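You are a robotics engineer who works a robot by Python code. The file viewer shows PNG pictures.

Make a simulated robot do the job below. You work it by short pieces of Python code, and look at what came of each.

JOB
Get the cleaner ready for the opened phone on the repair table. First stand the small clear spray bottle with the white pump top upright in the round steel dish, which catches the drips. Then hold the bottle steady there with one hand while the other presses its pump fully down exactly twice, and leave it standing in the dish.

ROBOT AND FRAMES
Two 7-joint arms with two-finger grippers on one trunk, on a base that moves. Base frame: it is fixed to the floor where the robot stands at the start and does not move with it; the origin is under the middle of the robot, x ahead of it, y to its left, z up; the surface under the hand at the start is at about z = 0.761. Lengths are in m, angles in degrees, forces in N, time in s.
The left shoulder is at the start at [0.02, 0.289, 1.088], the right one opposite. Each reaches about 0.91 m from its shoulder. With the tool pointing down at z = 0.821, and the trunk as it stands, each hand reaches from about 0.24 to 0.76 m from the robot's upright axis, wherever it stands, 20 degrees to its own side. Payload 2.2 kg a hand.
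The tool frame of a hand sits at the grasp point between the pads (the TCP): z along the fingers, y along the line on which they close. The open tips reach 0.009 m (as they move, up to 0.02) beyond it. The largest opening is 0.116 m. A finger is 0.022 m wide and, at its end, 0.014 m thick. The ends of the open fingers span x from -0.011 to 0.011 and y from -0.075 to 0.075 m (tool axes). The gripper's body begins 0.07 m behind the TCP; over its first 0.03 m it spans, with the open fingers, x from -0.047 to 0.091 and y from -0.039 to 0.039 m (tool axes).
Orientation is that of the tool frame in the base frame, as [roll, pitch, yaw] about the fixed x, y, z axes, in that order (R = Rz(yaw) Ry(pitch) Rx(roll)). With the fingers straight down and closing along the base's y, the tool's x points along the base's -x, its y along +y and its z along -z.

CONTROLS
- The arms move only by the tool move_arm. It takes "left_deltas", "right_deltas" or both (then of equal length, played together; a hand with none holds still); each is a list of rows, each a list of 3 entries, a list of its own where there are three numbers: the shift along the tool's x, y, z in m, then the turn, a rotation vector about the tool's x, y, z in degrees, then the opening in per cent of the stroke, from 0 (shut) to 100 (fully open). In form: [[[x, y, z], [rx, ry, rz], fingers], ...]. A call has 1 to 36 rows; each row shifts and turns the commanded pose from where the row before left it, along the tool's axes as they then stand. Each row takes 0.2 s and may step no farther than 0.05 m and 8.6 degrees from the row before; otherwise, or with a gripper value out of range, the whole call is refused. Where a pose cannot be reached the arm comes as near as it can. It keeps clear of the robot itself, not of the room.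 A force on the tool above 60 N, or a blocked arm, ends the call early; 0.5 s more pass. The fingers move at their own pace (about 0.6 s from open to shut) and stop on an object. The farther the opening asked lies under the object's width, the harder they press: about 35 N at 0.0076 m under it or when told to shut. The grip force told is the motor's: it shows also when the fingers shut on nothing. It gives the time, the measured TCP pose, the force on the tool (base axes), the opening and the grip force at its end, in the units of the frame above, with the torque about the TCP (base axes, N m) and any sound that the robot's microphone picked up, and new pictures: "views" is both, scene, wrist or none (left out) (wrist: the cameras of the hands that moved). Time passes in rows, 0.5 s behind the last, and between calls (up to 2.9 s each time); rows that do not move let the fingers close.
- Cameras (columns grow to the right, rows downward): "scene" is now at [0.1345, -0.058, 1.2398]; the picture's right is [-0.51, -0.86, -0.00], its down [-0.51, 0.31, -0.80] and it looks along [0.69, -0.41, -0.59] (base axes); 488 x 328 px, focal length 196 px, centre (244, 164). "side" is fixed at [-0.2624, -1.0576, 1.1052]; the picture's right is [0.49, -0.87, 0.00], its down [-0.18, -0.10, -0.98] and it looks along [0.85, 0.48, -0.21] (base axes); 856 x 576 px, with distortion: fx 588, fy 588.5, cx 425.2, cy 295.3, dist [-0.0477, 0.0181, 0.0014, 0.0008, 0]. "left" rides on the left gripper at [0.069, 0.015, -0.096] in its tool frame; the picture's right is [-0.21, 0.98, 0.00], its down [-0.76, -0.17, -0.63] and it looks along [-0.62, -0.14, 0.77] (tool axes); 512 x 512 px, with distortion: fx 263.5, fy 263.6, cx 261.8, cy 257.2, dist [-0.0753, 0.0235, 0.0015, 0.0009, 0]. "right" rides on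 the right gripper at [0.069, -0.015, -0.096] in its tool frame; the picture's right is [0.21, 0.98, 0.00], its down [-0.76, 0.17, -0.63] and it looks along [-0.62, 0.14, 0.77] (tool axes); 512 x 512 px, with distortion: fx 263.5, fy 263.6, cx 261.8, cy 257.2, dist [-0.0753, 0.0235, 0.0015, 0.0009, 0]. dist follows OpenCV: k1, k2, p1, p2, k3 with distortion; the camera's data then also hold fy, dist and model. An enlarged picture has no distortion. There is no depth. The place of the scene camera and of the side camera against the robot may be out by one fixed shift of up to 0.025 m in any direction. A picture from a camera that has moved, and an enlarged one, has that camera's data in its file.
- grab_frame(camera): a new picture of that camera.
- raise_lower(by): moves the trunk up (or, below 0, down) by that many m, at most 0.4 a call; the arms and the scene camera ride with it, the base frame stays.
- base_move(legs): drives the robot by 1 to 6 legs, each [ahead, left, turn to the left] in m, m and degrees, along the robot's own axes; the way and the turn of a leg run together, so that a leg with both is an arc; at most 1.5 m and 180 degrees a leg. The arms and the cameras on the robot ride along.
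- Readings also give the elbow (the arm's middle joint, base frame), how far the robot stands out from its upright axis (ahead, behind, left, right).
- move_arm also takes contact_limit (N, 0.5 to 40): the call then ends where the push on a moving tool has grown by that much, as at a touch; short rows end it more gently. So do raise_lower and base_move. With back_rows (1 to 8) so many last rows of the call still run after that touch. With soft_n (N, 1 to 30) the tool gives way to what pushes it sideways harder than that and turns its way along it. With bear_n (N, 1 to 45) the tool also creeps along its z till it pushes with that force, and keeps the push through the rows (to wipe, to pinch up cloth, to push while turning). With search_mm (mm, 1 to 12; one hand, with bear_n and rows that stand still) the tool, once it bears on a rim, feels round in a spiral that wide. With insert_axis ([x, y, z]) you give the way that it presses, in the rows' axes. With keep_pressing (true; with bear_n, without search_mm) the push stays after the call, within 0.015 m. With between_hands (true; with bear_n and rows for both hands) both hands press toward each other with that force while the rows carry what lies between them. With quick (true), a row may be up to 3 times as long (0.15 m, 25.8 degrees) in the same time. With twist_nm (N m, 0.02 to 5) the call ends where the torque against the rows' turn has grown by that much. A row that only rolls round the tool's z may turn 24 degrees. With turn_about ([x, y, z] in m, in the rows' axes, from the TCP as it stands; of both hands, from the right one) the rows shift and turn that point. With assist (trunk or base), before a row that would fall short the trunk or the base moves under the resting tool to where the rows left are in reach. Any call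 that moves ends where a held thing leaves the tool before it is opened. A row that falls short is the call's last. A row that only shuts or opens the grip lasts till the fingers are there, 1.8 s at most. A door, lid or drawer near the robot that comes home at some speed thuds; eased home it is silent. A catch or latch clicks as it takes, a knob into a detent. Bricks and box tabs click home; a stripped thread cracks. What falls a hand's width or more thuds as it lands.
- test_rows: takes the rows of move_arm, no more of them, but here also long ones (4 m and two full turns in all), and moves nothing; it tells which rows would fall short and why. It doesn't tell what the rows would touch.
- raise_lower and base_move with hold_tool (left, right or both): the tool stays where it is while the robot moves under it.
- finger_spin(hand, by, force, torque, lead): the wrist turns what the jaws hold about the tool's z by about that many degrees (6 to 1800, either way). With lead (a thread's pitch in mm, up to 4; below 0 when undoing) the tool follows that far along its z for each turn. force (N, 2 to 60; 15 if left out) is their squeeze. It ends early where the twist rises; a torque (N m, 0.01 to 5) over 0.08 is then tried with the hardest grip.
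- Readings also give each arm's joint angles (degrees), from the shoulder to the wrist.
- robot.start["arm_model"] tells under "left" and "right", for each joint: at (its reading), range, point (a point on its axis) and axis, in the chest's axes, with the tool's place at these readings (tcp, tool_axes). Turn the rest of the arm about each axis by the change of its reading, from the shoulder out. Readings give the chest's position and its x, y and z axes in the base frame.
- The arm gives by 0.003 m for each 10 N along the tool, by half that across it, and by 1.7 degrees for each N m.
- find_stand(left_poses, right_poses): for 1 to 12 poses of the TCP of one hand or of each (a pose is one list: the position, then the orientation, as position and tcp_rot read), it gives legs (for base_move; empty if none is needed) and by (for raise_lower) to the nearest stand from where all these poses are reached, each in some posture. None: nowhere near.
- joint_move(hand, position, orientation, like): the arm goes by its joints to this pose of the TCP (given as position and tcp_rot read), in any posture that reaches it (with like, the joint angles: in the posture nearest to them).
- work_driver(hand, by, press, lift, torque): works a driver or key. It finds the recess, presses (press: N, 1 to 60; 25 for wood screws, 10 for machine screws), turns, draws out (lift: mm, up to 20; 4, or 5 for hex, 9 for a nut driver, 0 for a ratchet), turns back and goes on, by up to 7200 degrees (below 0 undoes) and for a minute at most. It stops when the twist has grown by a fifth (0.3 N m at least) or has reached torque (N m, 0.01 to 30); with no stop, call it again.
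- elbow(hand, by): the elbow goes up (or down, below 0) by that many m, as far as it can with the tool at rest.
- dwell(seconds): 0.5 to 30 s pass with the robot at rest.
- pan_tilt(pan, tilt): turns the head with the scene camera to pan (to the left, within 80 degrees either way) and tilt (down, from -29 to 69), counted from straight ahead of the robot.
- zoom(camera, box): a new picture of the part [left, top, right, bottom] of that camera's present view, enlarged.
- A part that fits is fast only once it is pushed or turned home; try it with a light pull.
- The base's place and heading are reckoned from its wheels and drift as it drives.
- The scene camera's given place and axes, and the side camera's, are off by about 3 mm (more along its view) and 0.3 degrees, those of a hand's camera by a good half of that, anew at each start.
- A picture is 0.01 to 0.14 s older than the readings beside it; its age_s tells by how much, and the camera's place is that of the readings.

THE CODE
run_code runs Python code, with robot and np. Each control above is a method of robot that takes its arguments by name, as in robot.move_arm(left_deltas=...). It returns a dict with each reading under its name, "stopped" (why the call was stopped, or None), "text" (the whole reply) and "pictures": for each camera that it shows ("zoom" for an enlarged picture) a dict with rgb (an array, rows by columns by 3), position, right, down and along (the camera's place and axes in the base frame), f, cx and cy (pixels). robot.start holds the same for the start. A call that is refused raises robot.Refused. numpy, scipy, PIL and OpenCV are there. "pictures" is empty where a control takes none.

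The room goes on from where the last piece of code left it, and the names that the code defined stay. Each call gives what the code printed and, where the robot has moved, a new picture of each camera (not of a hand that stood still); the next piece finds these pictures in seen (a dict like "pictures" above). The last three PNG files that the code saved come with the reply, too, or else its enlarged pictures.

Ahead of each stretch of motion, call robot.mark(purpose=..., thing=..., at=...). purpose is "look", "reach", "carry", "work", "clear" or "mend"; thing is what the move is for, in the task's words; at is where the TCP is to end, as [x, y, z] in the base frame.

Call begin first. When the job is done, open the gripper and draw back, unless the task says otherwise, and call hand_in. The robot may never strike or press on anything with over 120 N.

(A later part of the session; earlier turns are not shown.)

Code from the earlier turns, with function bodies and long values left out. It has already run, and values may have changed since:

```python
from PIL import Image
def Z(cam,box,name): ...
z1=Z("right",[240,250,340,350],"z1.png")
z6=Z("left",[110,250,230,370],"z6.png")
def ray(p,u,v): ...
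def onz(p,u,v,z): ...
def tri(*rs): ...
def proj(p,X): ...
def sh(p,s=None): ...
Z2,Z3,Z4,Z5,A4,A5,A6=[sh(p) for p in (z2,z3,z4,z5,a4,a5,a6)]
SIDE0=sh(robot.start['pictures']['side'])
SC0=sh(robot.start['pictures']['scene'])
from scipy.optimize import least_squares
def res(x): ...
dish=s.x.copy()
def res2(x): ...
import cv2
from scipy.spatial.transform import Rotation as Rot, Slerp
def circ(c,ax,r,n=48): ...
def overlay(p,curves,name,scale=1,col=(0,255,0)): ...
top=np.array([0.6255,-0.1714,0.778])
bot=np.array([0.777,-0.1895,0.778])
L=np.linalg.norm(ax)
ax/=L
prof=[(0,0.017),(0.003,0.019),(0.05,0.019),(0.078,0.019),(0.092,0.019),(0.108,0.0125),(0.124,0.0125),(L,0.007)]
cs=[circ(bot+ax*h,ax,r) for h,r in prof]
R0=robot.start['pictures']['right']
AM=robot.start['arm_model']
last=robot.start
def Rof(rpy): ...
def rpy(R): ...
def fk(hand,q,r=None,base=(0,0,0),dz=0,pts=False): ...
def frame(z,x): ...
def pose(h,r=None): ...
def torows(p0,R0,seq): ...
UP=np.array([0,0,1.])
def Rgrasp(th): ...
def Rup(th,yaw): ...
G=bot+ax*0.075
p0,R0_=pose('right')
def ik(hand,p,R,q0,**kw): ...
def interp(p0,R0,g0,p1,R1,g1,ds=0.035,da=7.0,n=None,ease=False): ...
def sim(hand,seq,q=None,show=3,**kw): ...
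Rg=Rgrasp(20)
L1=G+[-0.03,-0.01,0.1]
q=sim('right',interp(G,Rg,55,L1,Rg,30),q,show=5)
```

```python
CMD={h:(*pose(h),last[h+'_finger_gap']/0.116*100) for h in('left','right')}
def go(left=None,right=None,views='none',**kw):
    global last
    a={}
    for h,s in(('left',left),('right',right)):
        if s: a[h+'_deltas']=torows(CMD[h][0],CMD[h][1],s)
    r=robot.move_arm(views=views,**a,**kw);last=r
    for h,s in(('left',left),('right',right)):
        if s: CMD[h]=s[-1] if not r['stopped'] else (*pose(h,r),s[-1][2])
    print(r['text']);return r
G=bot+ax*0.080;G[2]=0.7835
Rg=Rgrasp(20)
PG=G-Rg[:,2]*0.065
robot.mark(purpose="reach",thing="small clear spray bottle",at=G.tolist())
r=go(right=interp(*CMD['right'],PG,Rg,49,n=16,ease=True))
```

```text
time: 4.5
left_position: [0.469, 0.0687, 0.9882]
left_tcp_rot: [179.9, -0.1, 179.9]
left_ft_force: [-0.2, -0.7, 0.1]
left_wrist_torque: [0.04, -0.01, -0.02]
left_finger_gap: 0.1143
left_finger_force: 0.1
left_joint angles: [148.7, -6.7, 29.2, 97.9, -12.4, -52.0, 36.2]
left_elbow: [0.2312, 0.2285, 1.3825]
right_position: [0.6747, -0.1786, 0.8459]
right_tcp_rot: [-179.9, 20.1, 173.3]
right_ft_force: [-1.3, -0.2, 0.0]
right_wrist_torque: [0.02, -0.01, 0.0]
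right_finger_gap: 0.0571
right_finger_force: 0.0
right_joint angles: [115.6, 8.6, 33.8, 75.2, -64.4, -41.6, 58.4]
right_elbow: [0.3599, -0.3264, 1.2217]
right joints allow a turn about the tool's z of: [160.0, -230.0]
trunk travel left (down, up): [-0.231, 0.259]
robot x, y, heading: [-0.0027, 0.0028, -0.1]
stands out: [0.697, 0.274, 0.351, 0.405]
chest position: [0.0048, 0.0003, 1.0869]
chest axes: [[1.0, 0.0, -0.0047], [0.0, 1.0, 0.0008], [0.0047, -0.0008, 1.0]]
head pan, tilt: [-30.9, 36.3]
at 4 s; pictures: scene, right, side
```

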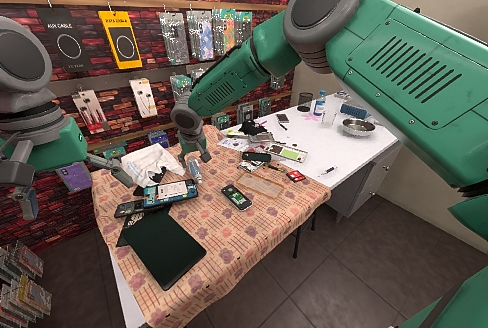

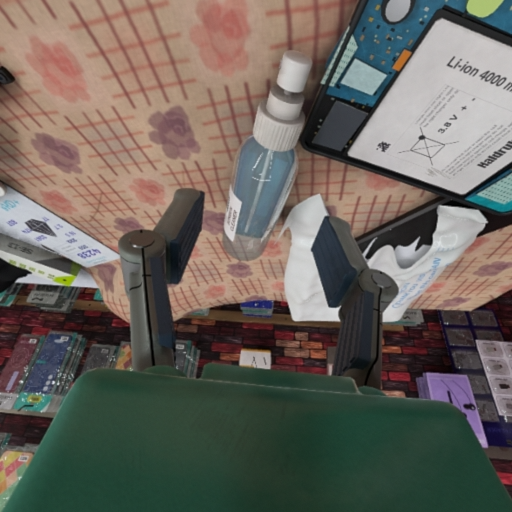

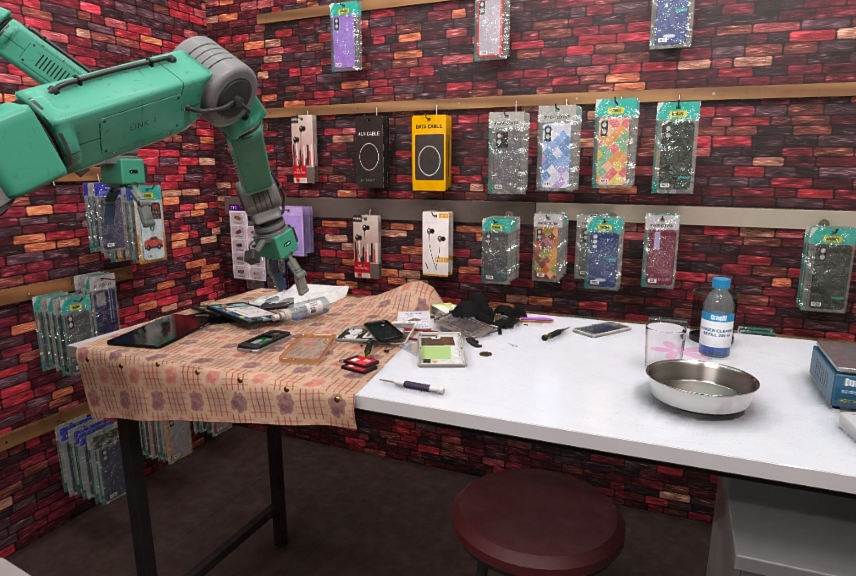

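```python
b1=Z("right",[150,40,390,280],"b1.png")
def tips(p,R,gap,zt=0.018):
    out=[]
    for s in(1,-1):
        out.append(np.array([p+R@np.array([x,s*y,zt]) for x,y in[(-.011,gap/2),(.011,gap/2),(.011,gap/2+.014),(-.011,gap/2+.014),(-.011,gap/2)]]))
    return out
overlay(b1,cs+tips(G,Rg,0.057)+tips(*pose('right'),0.057),'b1.png',2)
b2=sh(Z("side",[230,250,370,344],"b2.png"))
overlay(b2,tips(G,Rg,0.057)+tips(*pose('right'),0.057),'b2.png')
```

```text
b1.png (512, 512, 3) {'position': array([ 0.5761, -0.1821,  0.9117]), 'right': array([-0.0858,  0.9937, -0.0731]), 'down': array([0.5097, 0.1068, 0.8537]), 'along': array([ 0.8561,  0.036 , -0.5156]), 'f': 531.6, 'cx': 238.9, 'cy': 464.7, 'age_s': 0.087}
b2.png (575, 856, 3) {'position': array([-0.2624, -1.0576,  1.1052]), 'right': array([ 0.4878, -0.8729,  0.    ]), 'down': array([-0.1846, -0.1031, -0.9774]), 'along': array([ 0.8532,  0.4768, -0.2114]), 'f': 3565.0, 'cx': 1191.0, 'cy': 277.9, 'age_s': 0.095}
at 4 s; pictures: b1.png, b2.png
```

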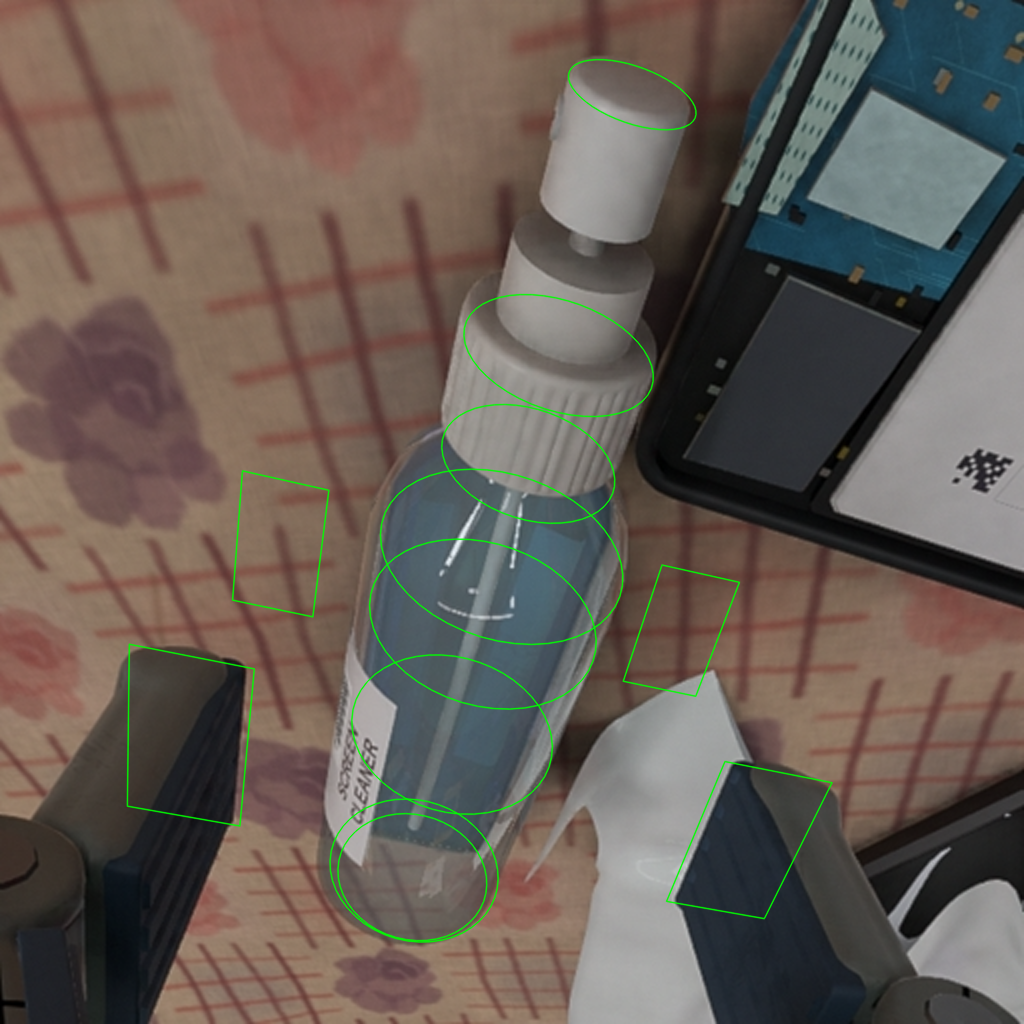

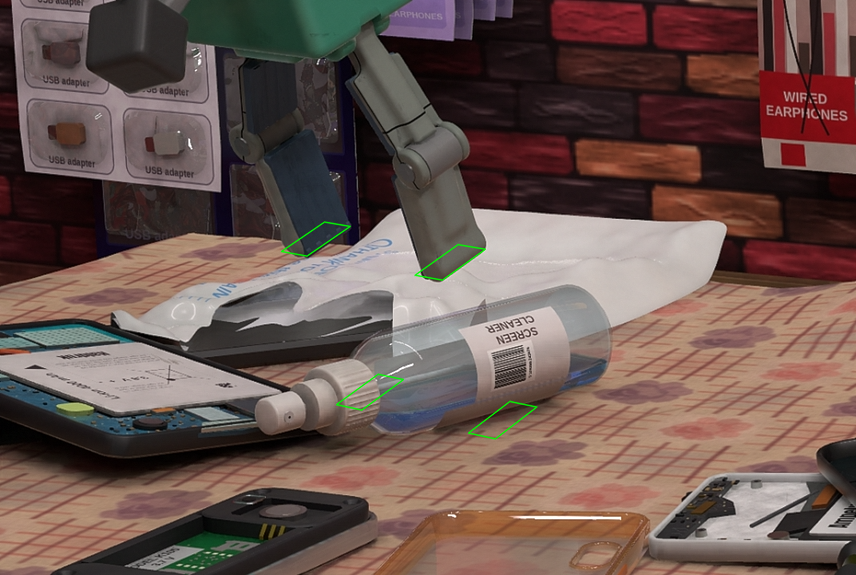

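```python
G=G+np.array([0,0.0007,0])
r=go(right=interp(*CMD['right'],G,Rg,49,n=5,ease=True)+[(G,Rg,29.5)])
c1=Z("right",[130,0,430,300],"c1.png")
c2=sh(Z("side",[230,250,370,344],"c2.png"))
```

```text
time: 6.7
left_position: [0.469, 0.0687, 0.9882]
left_tcp_rot: [179.9, -0.1, 179.9]
left_ft_force: [0.3, -0.6, -0.1]
left_wrist_torque: [0.01, 0.0, -0.01]
left_finger_gap: 0.1143
left_finger_force: 0.0
left_joint angles: [148.7, -6.7, 29.3, 97.9, -12.3, -52.1, 36.2]
left_elbow: [0.2312, 0.2285, 1.3825]
right_position: [0.6999, -0.1806, 0.7864]
right_tcp_rot: [-179.9, 20.3, 173.4]
right_ft_force: [0.1, -0.3, 0.6]
right_wrist_torque: [-0.01, 0.01, 0.0]
right_finger_gap: 0.0359
right_finger_force: 13.7
right_joint angles: [106.5, 6.5, 33.7, 65.5, -65.2, -39.9, 55.8]
right_elbow: [0.3745, -0.3101, 1.1669]
right joints allow a turn about the tool's z of: [170.0, -230.0]
trunk travel left (down, up): [-0.231, 0.259]
robot x, y, heading: [-0.0027, 0.0028, -0.1]
stands out: [0.72, 0.274, 0.351, 0.392]
chest position: [0.0045, 0.0005, 1.0853]
chest axes: [[1.0, 0.0, -0.0048], [0.0, 1.0, 0.0008], [0.0048, -0.0008, 1.0]]
head pan, tilt: [-30.9, 36.3]
c1.png (512, 512, 3) {'position': array([ 0.6006, -0.1839,  0.8522]), 'right': array([-0.0864,  0.9935, -0.0746]), 'down': array([0.506 , 0.1082, 0.8558]), 'along': array([ 0.8582,  0.0361, -0.512 ]), 'f': 421.6, 'cx': 225.6, 'cy': 440.9, 'age_s': 0.073}
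c2.png (575, 856, 3) {'position': array([-0.2624, -1.0576,  1.1052]), 'right': array([ 0.4878, -0.8729,  0.    ]), 'down': array([-0.1846, -0.1031, -0.9774]), 'along': array([ 0.8532,  0.4768, -0.2114]), 'f': 3565.0, 'cx': 1191.0, 'cy': 277.9, 'age_s': 0.081}
at 7 s; pictures: scene, right, side, c1.png, c2.png
```

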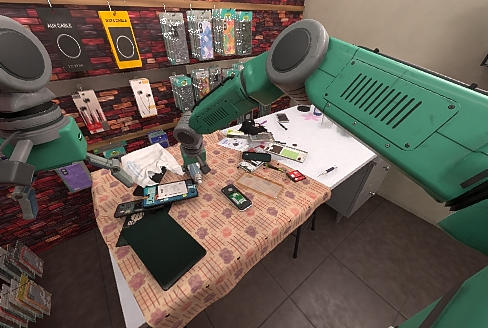

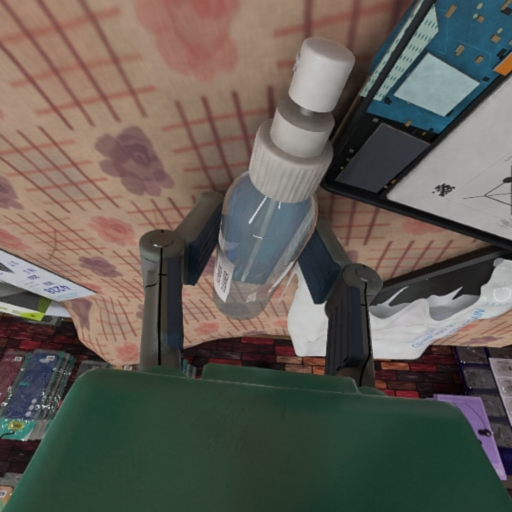

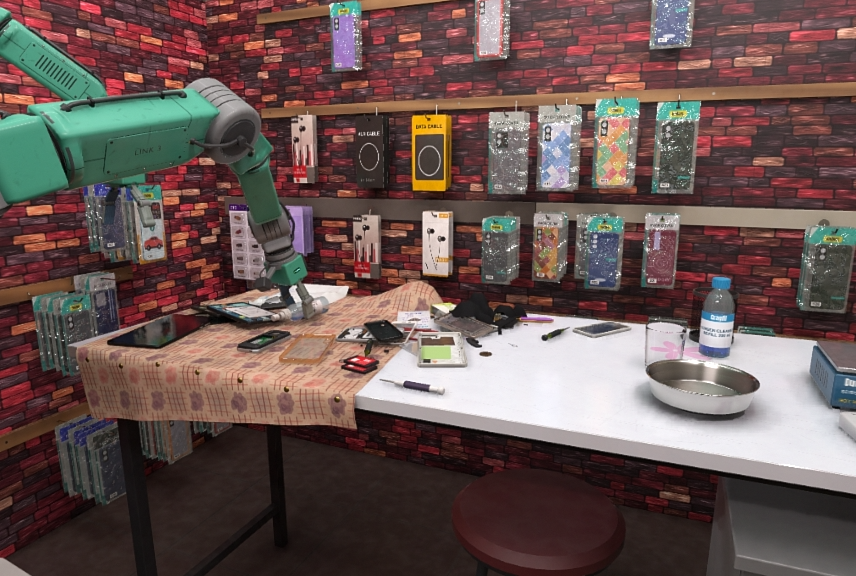

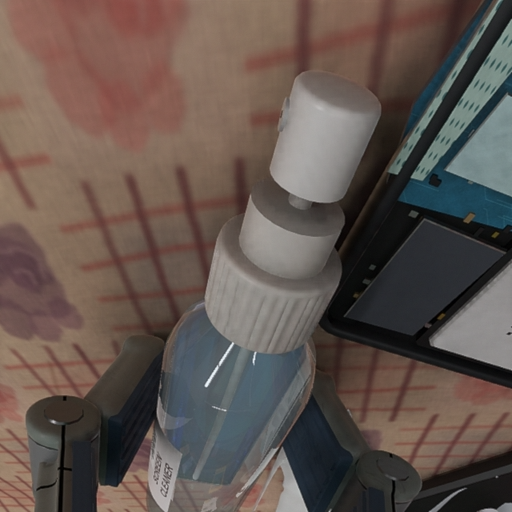

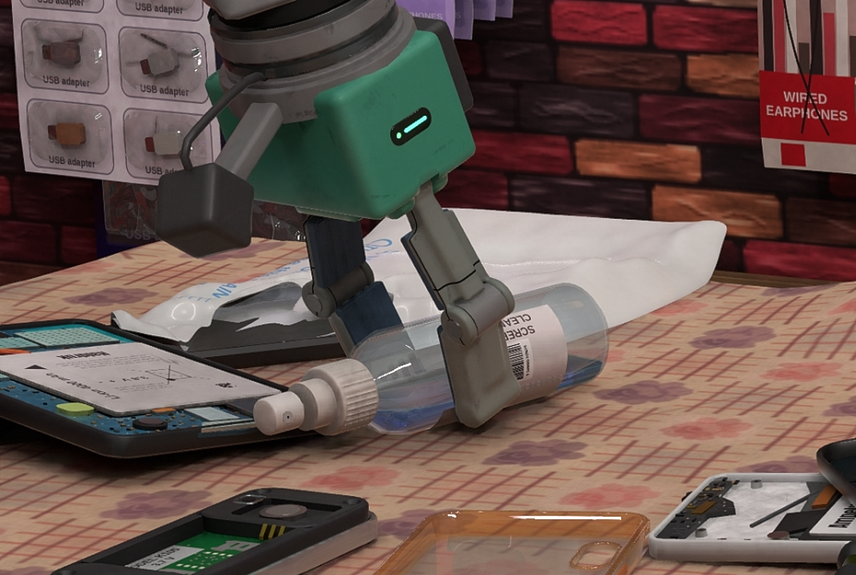

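```python
grasp_r=last
robot.mark(purpose="look",thing="way to the round steel dish",at=list(last['right_position']))
r=robot.pan_tilt(pan=-78,tilt=25);last=r
Image.fromarray(cv2.resize(r['pictures']['scene']['rgb'],None,fx=2,fy=2,interpolation=cv2.INTER_CUBIC)).save('s.png')
SC1=sh(r['pictures']['scene'])
```

```text
at 8 s; pictures: scene, side, s.png
```

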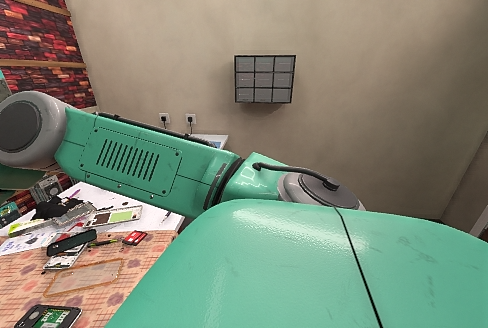

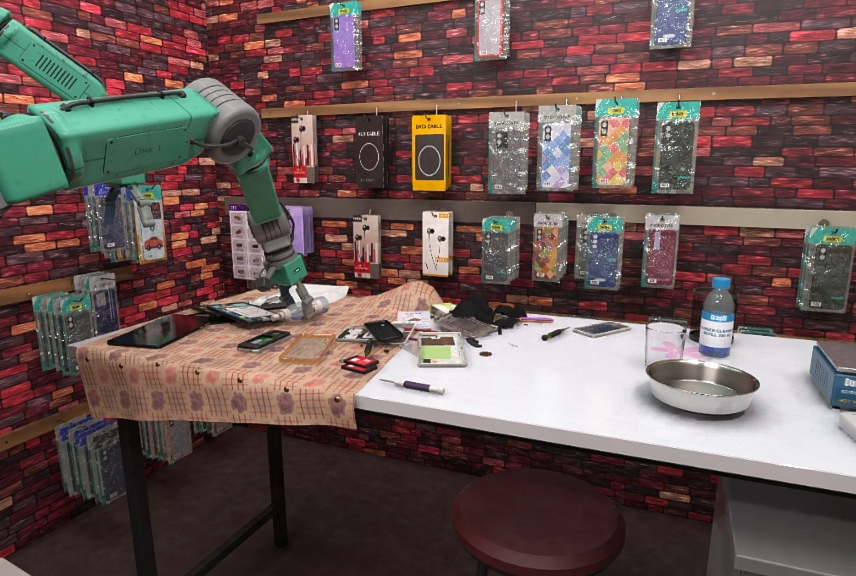

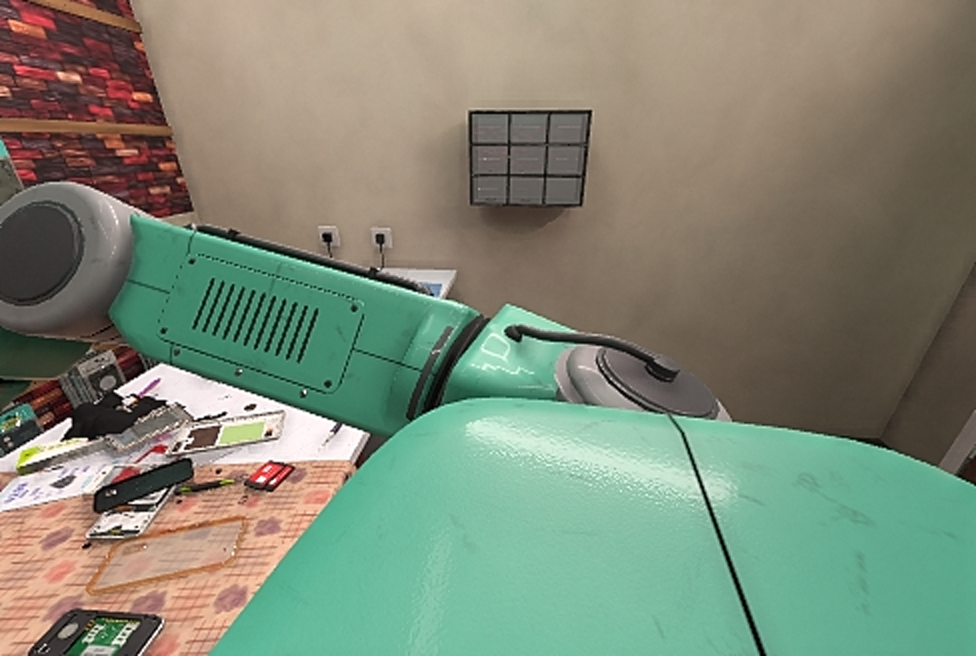

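```python
print('table corner',onz(SC0,433,112,0.758),onz(SC1,228.5,135,0.758))
w1,w2=onz(SC0,376,194,0),onz(SC0,487,252,0)
wd=(w2-w1)/np.linalg.norm(w2-w1);wn=np.array([wd[1],-wd[0],0]);print(wd,wn)
def onplane(p,u,v,X,n):
    o,d=ray(p,u,v);return o+d*((X-o)@n)/(d@n)
for dep in(0,0.15,0.2):
    print(dep,[onplane(SC1,u,v,w1+wn*dep,wn) for u,v in((235,55),(295,55),(235,103),(291,103))])
print(tri(ray(SC0,481,66),ray(SC1,235,103)))
def tobase(p,R,b):
    B=Rot.from_euler('z',b[2],degrees=True).as_matrix();return B.T@(p-np.array([b[0],b[1],0])),B.T@R
D=np.array([dish[0],dish[1],0.85])
for b in((0.07,-0.72,-22),(0.07,-0.78,-15)):
  for yaw in(0,15):
    p,R=tobase(D,Rup(20,yaw),b);print(b,yaw,p)
    q=np.array(last['right_joint angles'])
    q=sim('right',interp(L1,Rg,30,p+[0,-0.1,0.1],R,30)+interp(p+[0,-0.1,0.1],R,30,p,R,30),q,show=0)
    e=fk('right',q,base=b,pts=True)[2];print(' R',np.round(q),e[3],e[5])
    for ly in(180,135,90):
        pl,Rl=tobase(D+[0,0,0.10],Rof([180,0,ly]),b)
        ql=sim('left',interp(*CMD['left'],pl,Rl,0),show=0);print(' L',ly,np.round(ql),ik('left',pl,Rl,ql)[1])
```

```text
table corner [ 0.5285 -1.6638  0.758 ] [ 0.5255 -1.6662  0.758 ]
[-0.9882 -0.153   0.    ] [-0.153   0.9882  0.    ]
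0 [array([ 0.4606, -1.6741,  1.3603]), array([ 0.0345, -1.74  ,  1.3606]), array([ 0.4656, -1.6733,  1.0242]), array([ 0.028 , -1.741 ,  1.0295])]
0.15 [array([ 0.4234, -1.528 ,  1.3498]), array([ 0.0368, -1.5879,  1.35  ]), array([ 0.4279, -1.5273,  1.0448]), array([ 0.0309, -1.5888,  1.0496])]
0.2 [array([ 0.411 , -1.4794,  1.3463]), array([ 0.0375, -1.5372,  1.3465]), array([ 0.4154, -1.4787,  1.0517]), array([ 0.0319, -1.538 ,  1.0564])]
(array([ 0.4094, -1.455 ,  1.0553]), [0.0003285256139928368, 0.00032852561399260337])
(0.07, -0.72, -22) 0 [ 0.6069 -0.0594  0.85  ]
 R [106.  15.  41. 108.  -2.  56. 134.] [ 0.2787 -1.1922  1.1643] [ 0.4153 -1.0024  0.921 ]
 L 180 [114. -23.  31.  35. -20. -79.  59.] 0.0005087062574537989
 L 135 [114. -23.  31.  35. -20. -79.  14.] 0.00046496578038476995
 L 90 [112. -21.  40.  35. -30. -80. -28.] 0.0004413584981227645
(0.07, -0.72, -22) 15 [ 0.6069 -0.0594  0.85  ]
 R [ 98.  28.  52. 106. -15.  37. 122.] [ 0.2341 -1.2564  1.1138] [ 0.4219 -1.0529  0.921 ]
 L 180 [114. -23.  31.  35. -20. -79.  59.] 0.0005087062574537989
 L 135 [114. -23.  31.  35. -20. -79.  14.] 0.00046496578038476995
 L 90 [112. -21.  40.  35. -30. -80. -28.] 0.0004413584981227645
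(0.07, -0.78, -15) 0 [ 0.5796 -0.075   0.85  ]
 R [109.  11.  38. 114.   5.  67. 138.] [ 0.3398 -1.2018  1.1826] [ 0.4153 -1.0024  0.921 ]
 L 180 [119. -23.  33.  44. -20. -74.  56.] 0.00033966679139557345
 L 135 [119. -23.  34.  44. -20. -74.  11.] 0.0003193586907572717
 L 90 [116. -20.  43.  44. -31. -76. -30.] 0.00028711306610038035
(0.07, -0.78, -15) 15 [ 0.5796 -0.075   0.85  ]
 R [104.  25.  44. 113. -12.  51. 128.] [ 0.3055 -1.2772  1.1446] [ 0.4219 -1.0529  0.921 ]
 L 180 [119. -23.  33.  44. -20. -74.  56.] 0.00033966679139557345
 L 135 [119. -23.  34.  44. -20. -74.  11.] 0.0003193586907572717
 L 90 [116. -20.  43.  44. -31. -76. -30.] 0.00028711306610038035
at 8 s; pictures: none, as the robot has not moved
```

```python
from scipy.interpolate import PchipInterpolator
def ss(t): t=np.clip(t,0,1);return 0.6*t+0.4*(3*t*t-2*t**3)
RU=Rup(20,20)
N=32
pp=PchipInterpolator([0,1,4,10,18,N],[G,G,G+[-0.002,-0.002,0.05],[0.67,-0.18,0.92],[0.62,-0.13,0.96],[0.572,0.012,0.945]])
sl=Slerp([0,1],Rot.from_matrix([Rg,RU]))
seqR=[(pp(i),sl(ss((i-4)/(N-4))).as_matrix(),26.5) for i in range(1,N+1)]
LW=np.array([0.56,0.17,1.01]);RL=Rof([180,0,120])
seqL=[CMD['left']]*6+interp(*CMD['left'],LW,RL,0,n=14,ease=True)
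seqL+=[seqL[-1]]*(N-len(seqL))
q=sim('right',seqR,show=4);ql=sim('left',seqL,show=8)
B=(0.06,-0.84,-18)
print(fk('right',q,base=B,pts=True))
def cloud(p,R,s):
    pts=[[0,0,z] for z in np.linspace(0.02,-0.22,9)]+[[0.078,s*0.016,-0.105]]
    return np.array(pts)@R.T+p
from scipy.spatial.distance import cdist
print([round(cdist(cloud(a[0],a[1],-1),cloud(b[0],b[1],1)).min(),2) for a,b in zip(seqR,seqL)])
rr=torows(*CMD['right'][:2],seqR);rl=torows(*CMD['left'][:2],seqL)
print(max(np.linalg.norm(x[1]) for x in rr),max(np.linalg.norm(x[0]) for x in rr))
print(robot.test_rows(right_deltas=rr,left_deltas=rl)['text'])
ex=[(np.array([0.567,0.012,0.85]),RU,26.5)]*3
exl=[seqL[-1],(np.array([0.573,0.015,0.97]),RL,0),(np.array([0.573,0.015,0.935]),RL,0)]
print(robot.test_rows(right_deltas=torows(*CMD['right'][:2],seqR+ex),left_deltas=torows(*CMD['left'][:2],seqL+exl))['text'])
print(sim('left',exl,ql,show=1))
```

```text
0 [105.   7.  34.  64. -65. -40.  55.] 0.0 1 [ 0.38 -0.31  1.16]
4 [112.  10.  37.  68. -62. -44.  55.] 0.0 2 [ 0.37 -0.33  1.2 ]
8 [119.  17.  40.  75. -55. -44.  65.] 0.0 3 [ 0.34 -0.37  1.24]
12 [124.  22.  40.  85. -49. -35.  82.] 0.0 5 [ 0.32 -0.41  1.26]
16 [130.  23.  34.  96. -42. -16. 104.] 0.0 6 [ 0.3  -0.41  1.29]
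20 [135.  16.  26. 107. -27.   8. 120.] 0.0 6 [ 0.29 -0.37  1.32]
24 [134.   9.  27. 114.  -7.  30. 130.] 0.0 5 [ 0.3  -0.33  1.32]
28 [130.   4.  34. 115.   9.  48. 138.] 0.0 4 [ 0.32 -0.29  1.3 ]
31 [126.  -1.  40. 113.  19.  57. 142.] 0.0 3 [ 0.33 -0.26  1.28]
0 [148.  -7.  29.  97. -12. -53.  36.] 0.0 1 [0.24 0.23 1.38]
8 [146.  -3.  30.  95. -17. -55.  27.] 0.0 4 [0.25 0.25 1.37]
16 [138.   9.  34.  86. -32. -64. -13.] 0.0 5 [0.28 0.33 1.34]
24 [136.  11.  36.  82. -35. -67. -24.] 0.0 0 [0.29 0.34 1.33]
31 [136.  11.  36.  82. -35. -67. -24.] 0.0 0 [0.29 0.34 1.33]
(array([ 0.6077, -1.0053,  0.945 ]), array([[ 0.3418,  0.0349,  0.9391],
       [ 0.0119, -0.9994,  0.0328],
       [ 0.9397,  0.    , -0.342 ]]), array([[ 0.0143, -1.0488,  1.0867],
       [-0.0083, -1.1182,  1.0867],
       [ 0.0769, -1.1433,  1.1504],
       [ 0.2946, -1.1874,  1.2791],
       [ 0.3527, -1.1319,  1.201 ],
       [ 0.4127, -1.0121,  1.016 ],
       [ 0.4644, -1.0103,  0.9972]]))
[np.float64(0.28), np.float64(0.28), np.float64(0.28), np.float64(0.28), np.float64(0.28), np.float64(0.27), np.float64(0.27), np.float64(0.27), np.float64(0.27), np.float64(0.27), np.float64(0.28), np.float64(0.28), np.float64(0.28), np.float64(0.28), np.float64(0.28), np.float64(0.28), np.float64(0.28), np.float64(0.27), np.float64(0.27), np.float64(0.27), np.float64(0.27), np.float64(0.26), np.float64(0.25), np.float64(0.24), np.float64(0.24), np.float64(0.23), np.float64(0.22), np.float64(0.21), np.float64(0.19), np.float64(0.18), np.float64(0.17), np.float64(0.16)]
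6.899601708497765 0.020645861288670204
every row is in reach
every row is in reach
0 [136.  11.  36.  82. -35. -67. -24.] 0.0 0 [0.29 0.34 1.33]
1 [125.  -7.  41.  65. -31. -69. -17.] 0.0 19 [0.33 0.22 1.27]
2 [123.  -8.  39.  67. -32. -65. -16.] 0.0 4 [0.33 0.22 1.26]
[123.0097  -7.752   39.3781  66.502  -31.7495 -65.0388 -15.9014]
at 8 s; pictures: scene, side
```

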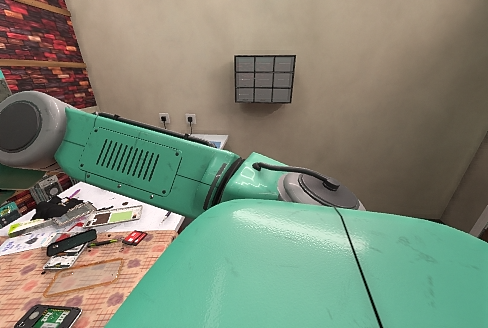

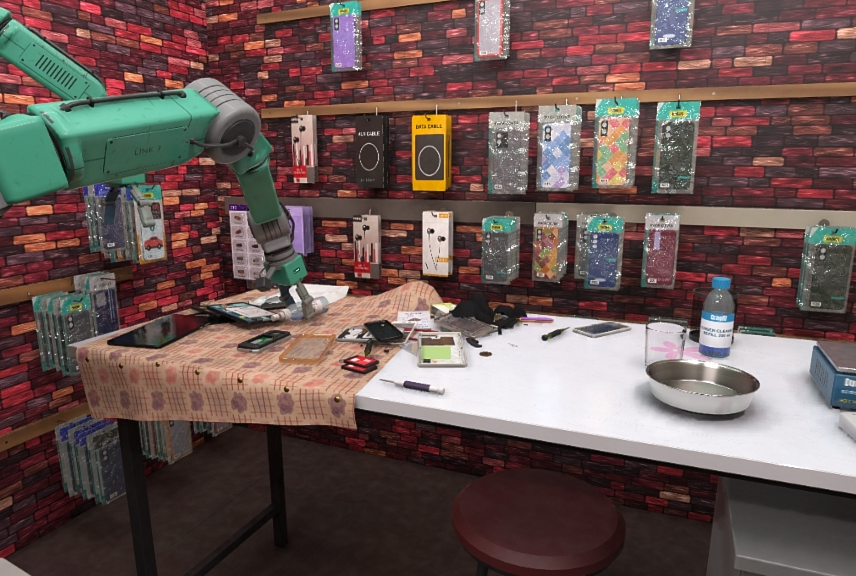

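```python
L0=robot.start['pictures']['left']
print(onz(L0,467,30,0),onz(L0,462,250,0),onz(L0,370,266,0))
print(tri(ray(SIDE0,150,243),ray(SC0,28,205)))
```

```text
[0.4796 0.7438 0.    ] [1.4458 0.9579 0.    ] [1.4553 0.4652 0.    ]
(array([0.6059, 0.1999, 0.9144]), [0.007599411286133334, 0.0075994112861332615])
at 8 s; pictures: none, as the robot has not moved
```

```python
robot.mark(purpose="carry",thing="small clear spray bottle",at=[0.604,-1.002,0.851])
r=go(right=seqR,left=seqL)
d1=Z("right",[130,0,430,300],"d1.png")
uv=proj(SIDE0,pose('right')[0]);print(uv)
d2=sh(Z("side",[int(uv[0]-85),int(uv[1]-57),int(uv[0]+85),int(uv[1]+57)],"d2.png"))
```

```text
time: 16.3
left_position: [0.5589, 0.1689, 1.0106]
left_tcp_rot: [-180.0, 0.0, 120.0]
left_ft_force: [0.1, 0.0, -0.8]
left_wrist_torque: [0.03, -0.01, 0.0]
left_finger_gap: 0.0002
left_finger_force: 28.1
left_joint angles: [137.1, 10.8, 34.3, 83.9, -33.1, -65.9, -24.3]
left_elbow: [0.2887, 0.3386, 1.3355]
right_position: [0.5713, 0.0122, 0.9445]
right_tcp_rot: [178.2, -70.2, 21.8]
right_ft_force: [-0.8, -0.1, -0.7]
right_wrist_torque: [0.02, -0.02, -0.02]
right_finger_gap: 0.0354
right_finger_force: 26.8
right_joint angles: [129.0, -5.5, 36.6, 113.3, 18.8, 56.6, 147.7]
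right_elbow: [0.3137, -0.2376, 1.2952]
left joints allow a turn about the tool's z of: [160.0, -170.0]
right joints allow a turn about the tool's z of: [150.0, -30.0]
trunk travel left (down, up): [-0.231, 0.259]
robot x, y, heading: [-0.0027, 0.0028, -0.1]
stands out: [0.613, 0.274, 0.417, 0.35]
chest position: [0.0049, 0.0004, 1.0866]
chest axes: [[1.0, 0.0, -0.0044], [0.0, 1.0, -0.0008], [0.0044, 0.0008, 1.0]]
head pan, tilt: [-78.0, 25.0]
d1.png (512, 512, 3) {'position': array([0.5027, 0.0042, 1.0412]), 'right': array([ 0.4036, -0.8902,  0.2114]), 'down': array([-0.7406, -0.4535, -0.496 ]), 'along': array([ 0.5373,  0.0436, -0.8422]), 'f': 421.6, 'cx': 225.6, 'cy': 440.9, 'age_s': 0.077}
[187.5034 238.4254]
d2.png (575, 856, 3) {'position': array([-0.2624, -1.0576,  1.1052]), 'right': array([ 0.4878, -0.8729,  0.    ]), 'down': array([-0.1846, -0.1031, -0.9774]), 'along': array([ 0.8532,  0.4768, -0.2114]), 'f': 2878.0, 'cx': 1608.4, 'cy': 572.8, 'age_s': 0.085}
at 16 s; pictures: scene, right, left, side, d1.png, d2.png
```

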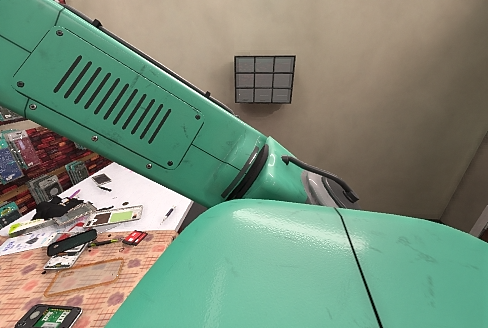

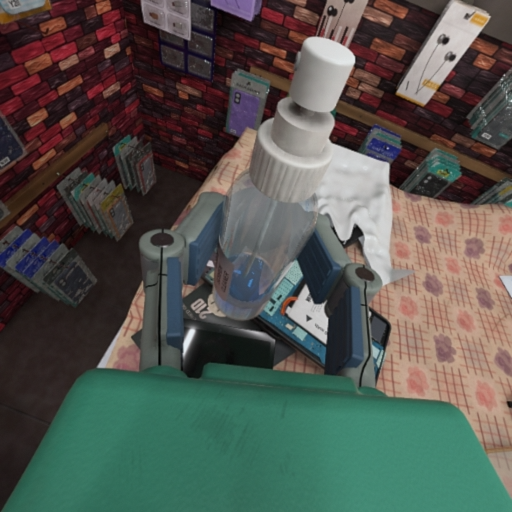

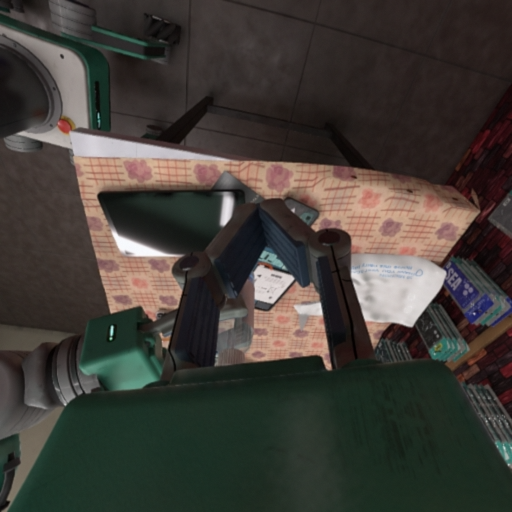

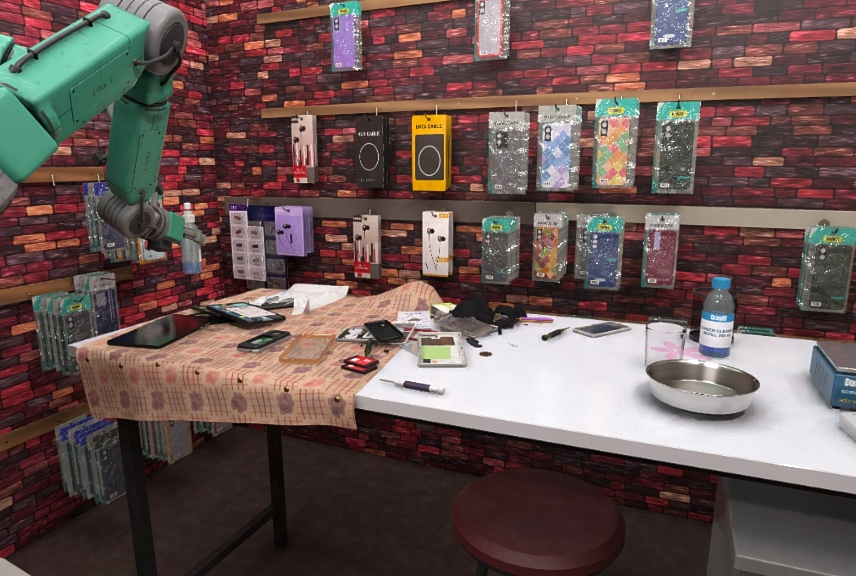

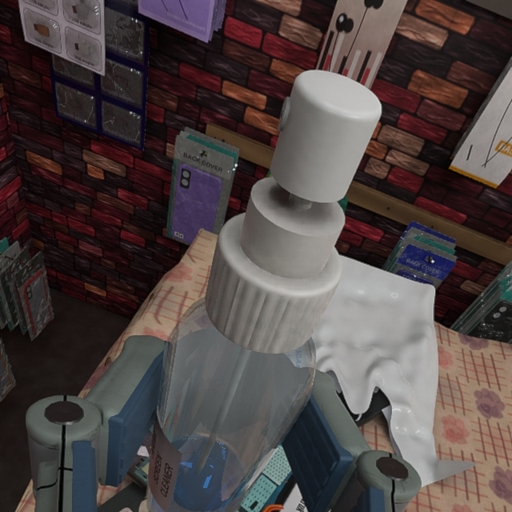

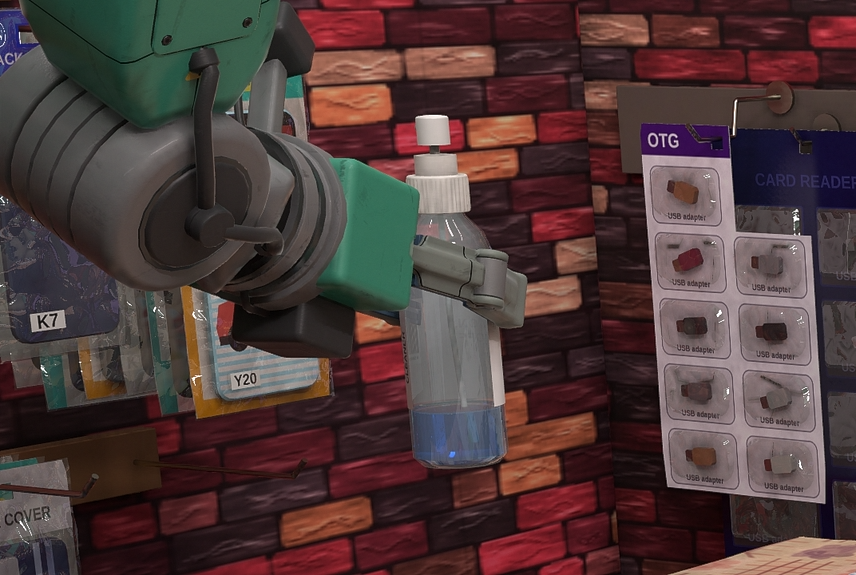

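```python
pre_drive=last
robot.mark(purpose="carry",thing="small clear spray bottle",at=[0.604,-1.002,0.851])
r=robot.base_move(legs=[[0.193,-0.825,-18]]);last=r;print(r['text'])
r=robot.pan_tilt(pan=5,tilt=40);last=r
```

```text
time: 20.9
left_position: [0.6389, -0.8106, 1.0115]
left_tcp_rot: [-179.9, 0.0, 102.6]
left_ft_force: [0.1, -0.3, 0.0]
left_wrist_torque: [-0.04, 0.03, -0.01]
left_finger_gap: 0.0002
left_finger_force: 28.2
left_joint angles: [137.2, 10.9, 34.3, 83.9, -33.1, -65.9, -24.3]
left_elbow: [0.4288, -0.5664, 1.3355]
right_position: [0.6033, -0.964, 0.9463]
right_tcp_rot: [179.0, -70.3, 3.5]
right_ft_force: [0.4, 0.9, -0.9]
right_wrist_torque: [-0.02, 0.03, 0.01]
right_finger_gap: 0.0354
right_finger_force: 27.4
right_joint angles: [129.0, -5.4, 36.8, 113.3, 18.8, 56.5, 147.8]
right_elbow: [0.2833, -1.1254, 1.2923]
trunk travel left (down, up): [-0.231, 0.259]
robot x, y, heading: [0.0561, -0.8045, -17.5]
stands out: [0.613, 0.305, 0.418, 0.35]
chest position: [0.0593, -0.8062, 1.0866]
chest axes: [[0.9535, -0.3014, -0.0044], [0.3014, 0.9535, -0.0011], [0.0045, -0.0003, 1.0]]
head pan, tilt: [-78.0, 25.0]
at 23 s; pictures: scene, right, left, side
```

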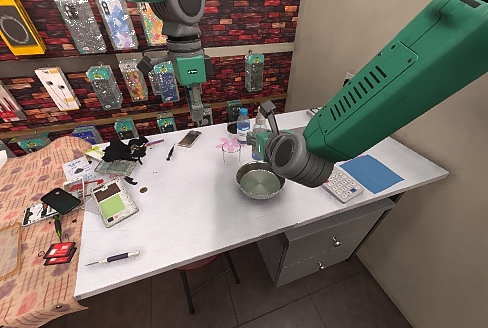

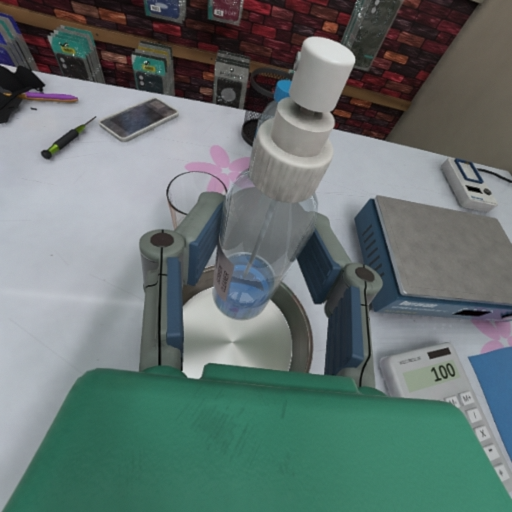

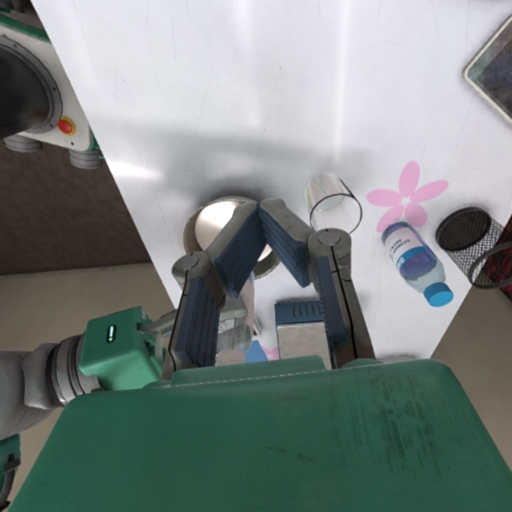

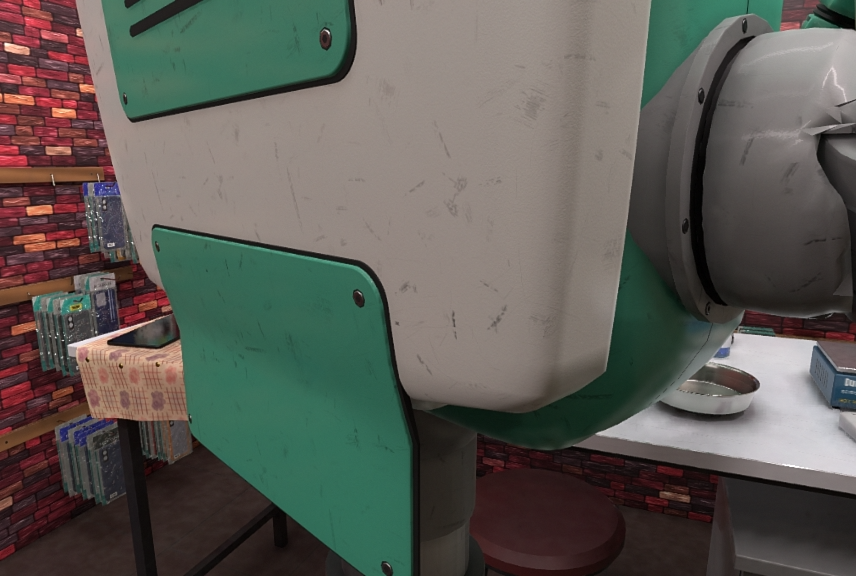

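```python
e1=Z("right",[140,230,330,420],"e1.png")
e2=Z("scene",[205,105,315,205],"e2.png")
e3=Z("left",[160,170,310,320],"e3.png")
dc=[circ([dish[0],dish[1],0.8007],UP,0.0756),circ([dish[0],dish[1],0.7726],UP,0.0618),circ([dish[0],dish[1],0.7726],UP,0.001)]
# bottle in tool frame
pg,Rgm=pose('right',grasp_r)
botT=Rgm.T@(bot+[0,-0.0005,0.0012]-pg);topT=Rgm.T@(top+[0,0,0.0008]-pg);print(botT,topT)
def bottle_curves(r=None):
    p,R=pose('right',r);b=p+R@botT;t=p+R@topT;a=(t-b)/np.linalg.norm(t-b)
    print('bottle',b,t,a)
    return [circ(b+a*h,a,rr) for h,rr in[(0,0.017),(0.003,0.0195),(0.109,0.0125),(0.125,0.0125),(np.linalg.norm(t-b),0.007)]]
bc=bottle_curves()
overlay(e1,dc+bc,'e1.png',2);overlay(sh(e2),dc+bc,'e2.png',3);overlay(e3,dc,'e3.png',2)
print(last['text'])
```

```text
e1.png (512, 512, 3) {'position': array([ 0.5355, -0.9538,  1.0434]), 'right': array([ 0.1168, -0.9711,  0.2083]), 'down': array([-0.8433, -0.2078, -0.4957]), 'along': array([ 0.5246, -0.1177, -0.8431]), 'f': 685.8, 'cx': 329.7, 'cy': 72.3, 'age_s': 0.095}
e2.png (328, 488, 3) {'position': array([ 0.1983, -0.8405,  1.2326]), 'right': array([-0.218 , -0.976 ,  0.0005]), 'down': array([-0.6321,  0.1408, -0.762 ]), 'along': array([ 0.7436, -0.1664, -0.6476]), 'f': 641.4, 'cx': 191.5, 'cy': 193.5, 'age_s': 0.091}
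e3.png (512, 512, 3) {'position': array([ 0.6384, -0.7404,  1.1072]), 'right': array([ 1.    ,  0.0037, -0.001 ]), 'down': array([ 0.0034, -0.7735,  0.6338]), 'along': array([ 0.0015, -0.6338, -0.7735]), 'f': 883.3, 'cx': 348.5, 'cy': 298.6, 'age_s': 0.094}
[-0.0703 -0.0004  0.0337] [ 0.0729  0.0006 -0.0189]
bottle [ 0.6112 -0.9639  0.8688] [ 0.61   -0.9642  1.0214] [-0.0078 -0.0014  1.    ]
time: 22.9
left_position: [0.6387, -0.8108, 1.0118]
left_tcp_rot: [-179.9, 0.0, 102.6]
left_ft_force: [-0.1, 0.7, 0.3]
left_wrist_torque: [0.0, 0.0, 0.0]
left_finger_gap: 0.0002
left_finger_force: 28.1
left_joint angles: [137.2, 10.9, 34.3, 84.0, -33.1, -66.0, -24.4]
left_elbow: [0.4288, -0.5664, 1.3355]
right_position: [0.6032, -0.9643, 0.9464]
right_tcp_rot: [179.1, -70.3, 3.4]
right_ft_force: [-0.9, -0.4, -0.2]
right_wrist_torque: [0.01, 0.04, -0.01]
right_finger_gap: 0.0354
right_finger_force: 26.5
right_joint angles: [129.0, -5.4, 36.8, 113.3, 18.8, 56.5, 147.8]
right_elbow: [0.2843, -1.1258, 1.2923]
trunk travel left (down, up): [-0.231, 0.259]
robot x, y, heading: [0.056, -0.8048, -17.5]
stands out: [0.613, 0.305, 0.418, 0.35]
chest position: [0.0593, -0.8066, 1.0866]
chest axes: [[0.9535, -0.3013, -0.0046], [0.3013, 0.9535, -0.0009], [0.0046, -0.0005, 1.0]]
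head pan, tilt: [4.9, 40.1]
at 23 s; pictures: e1.png, e2.png, e3.png
```

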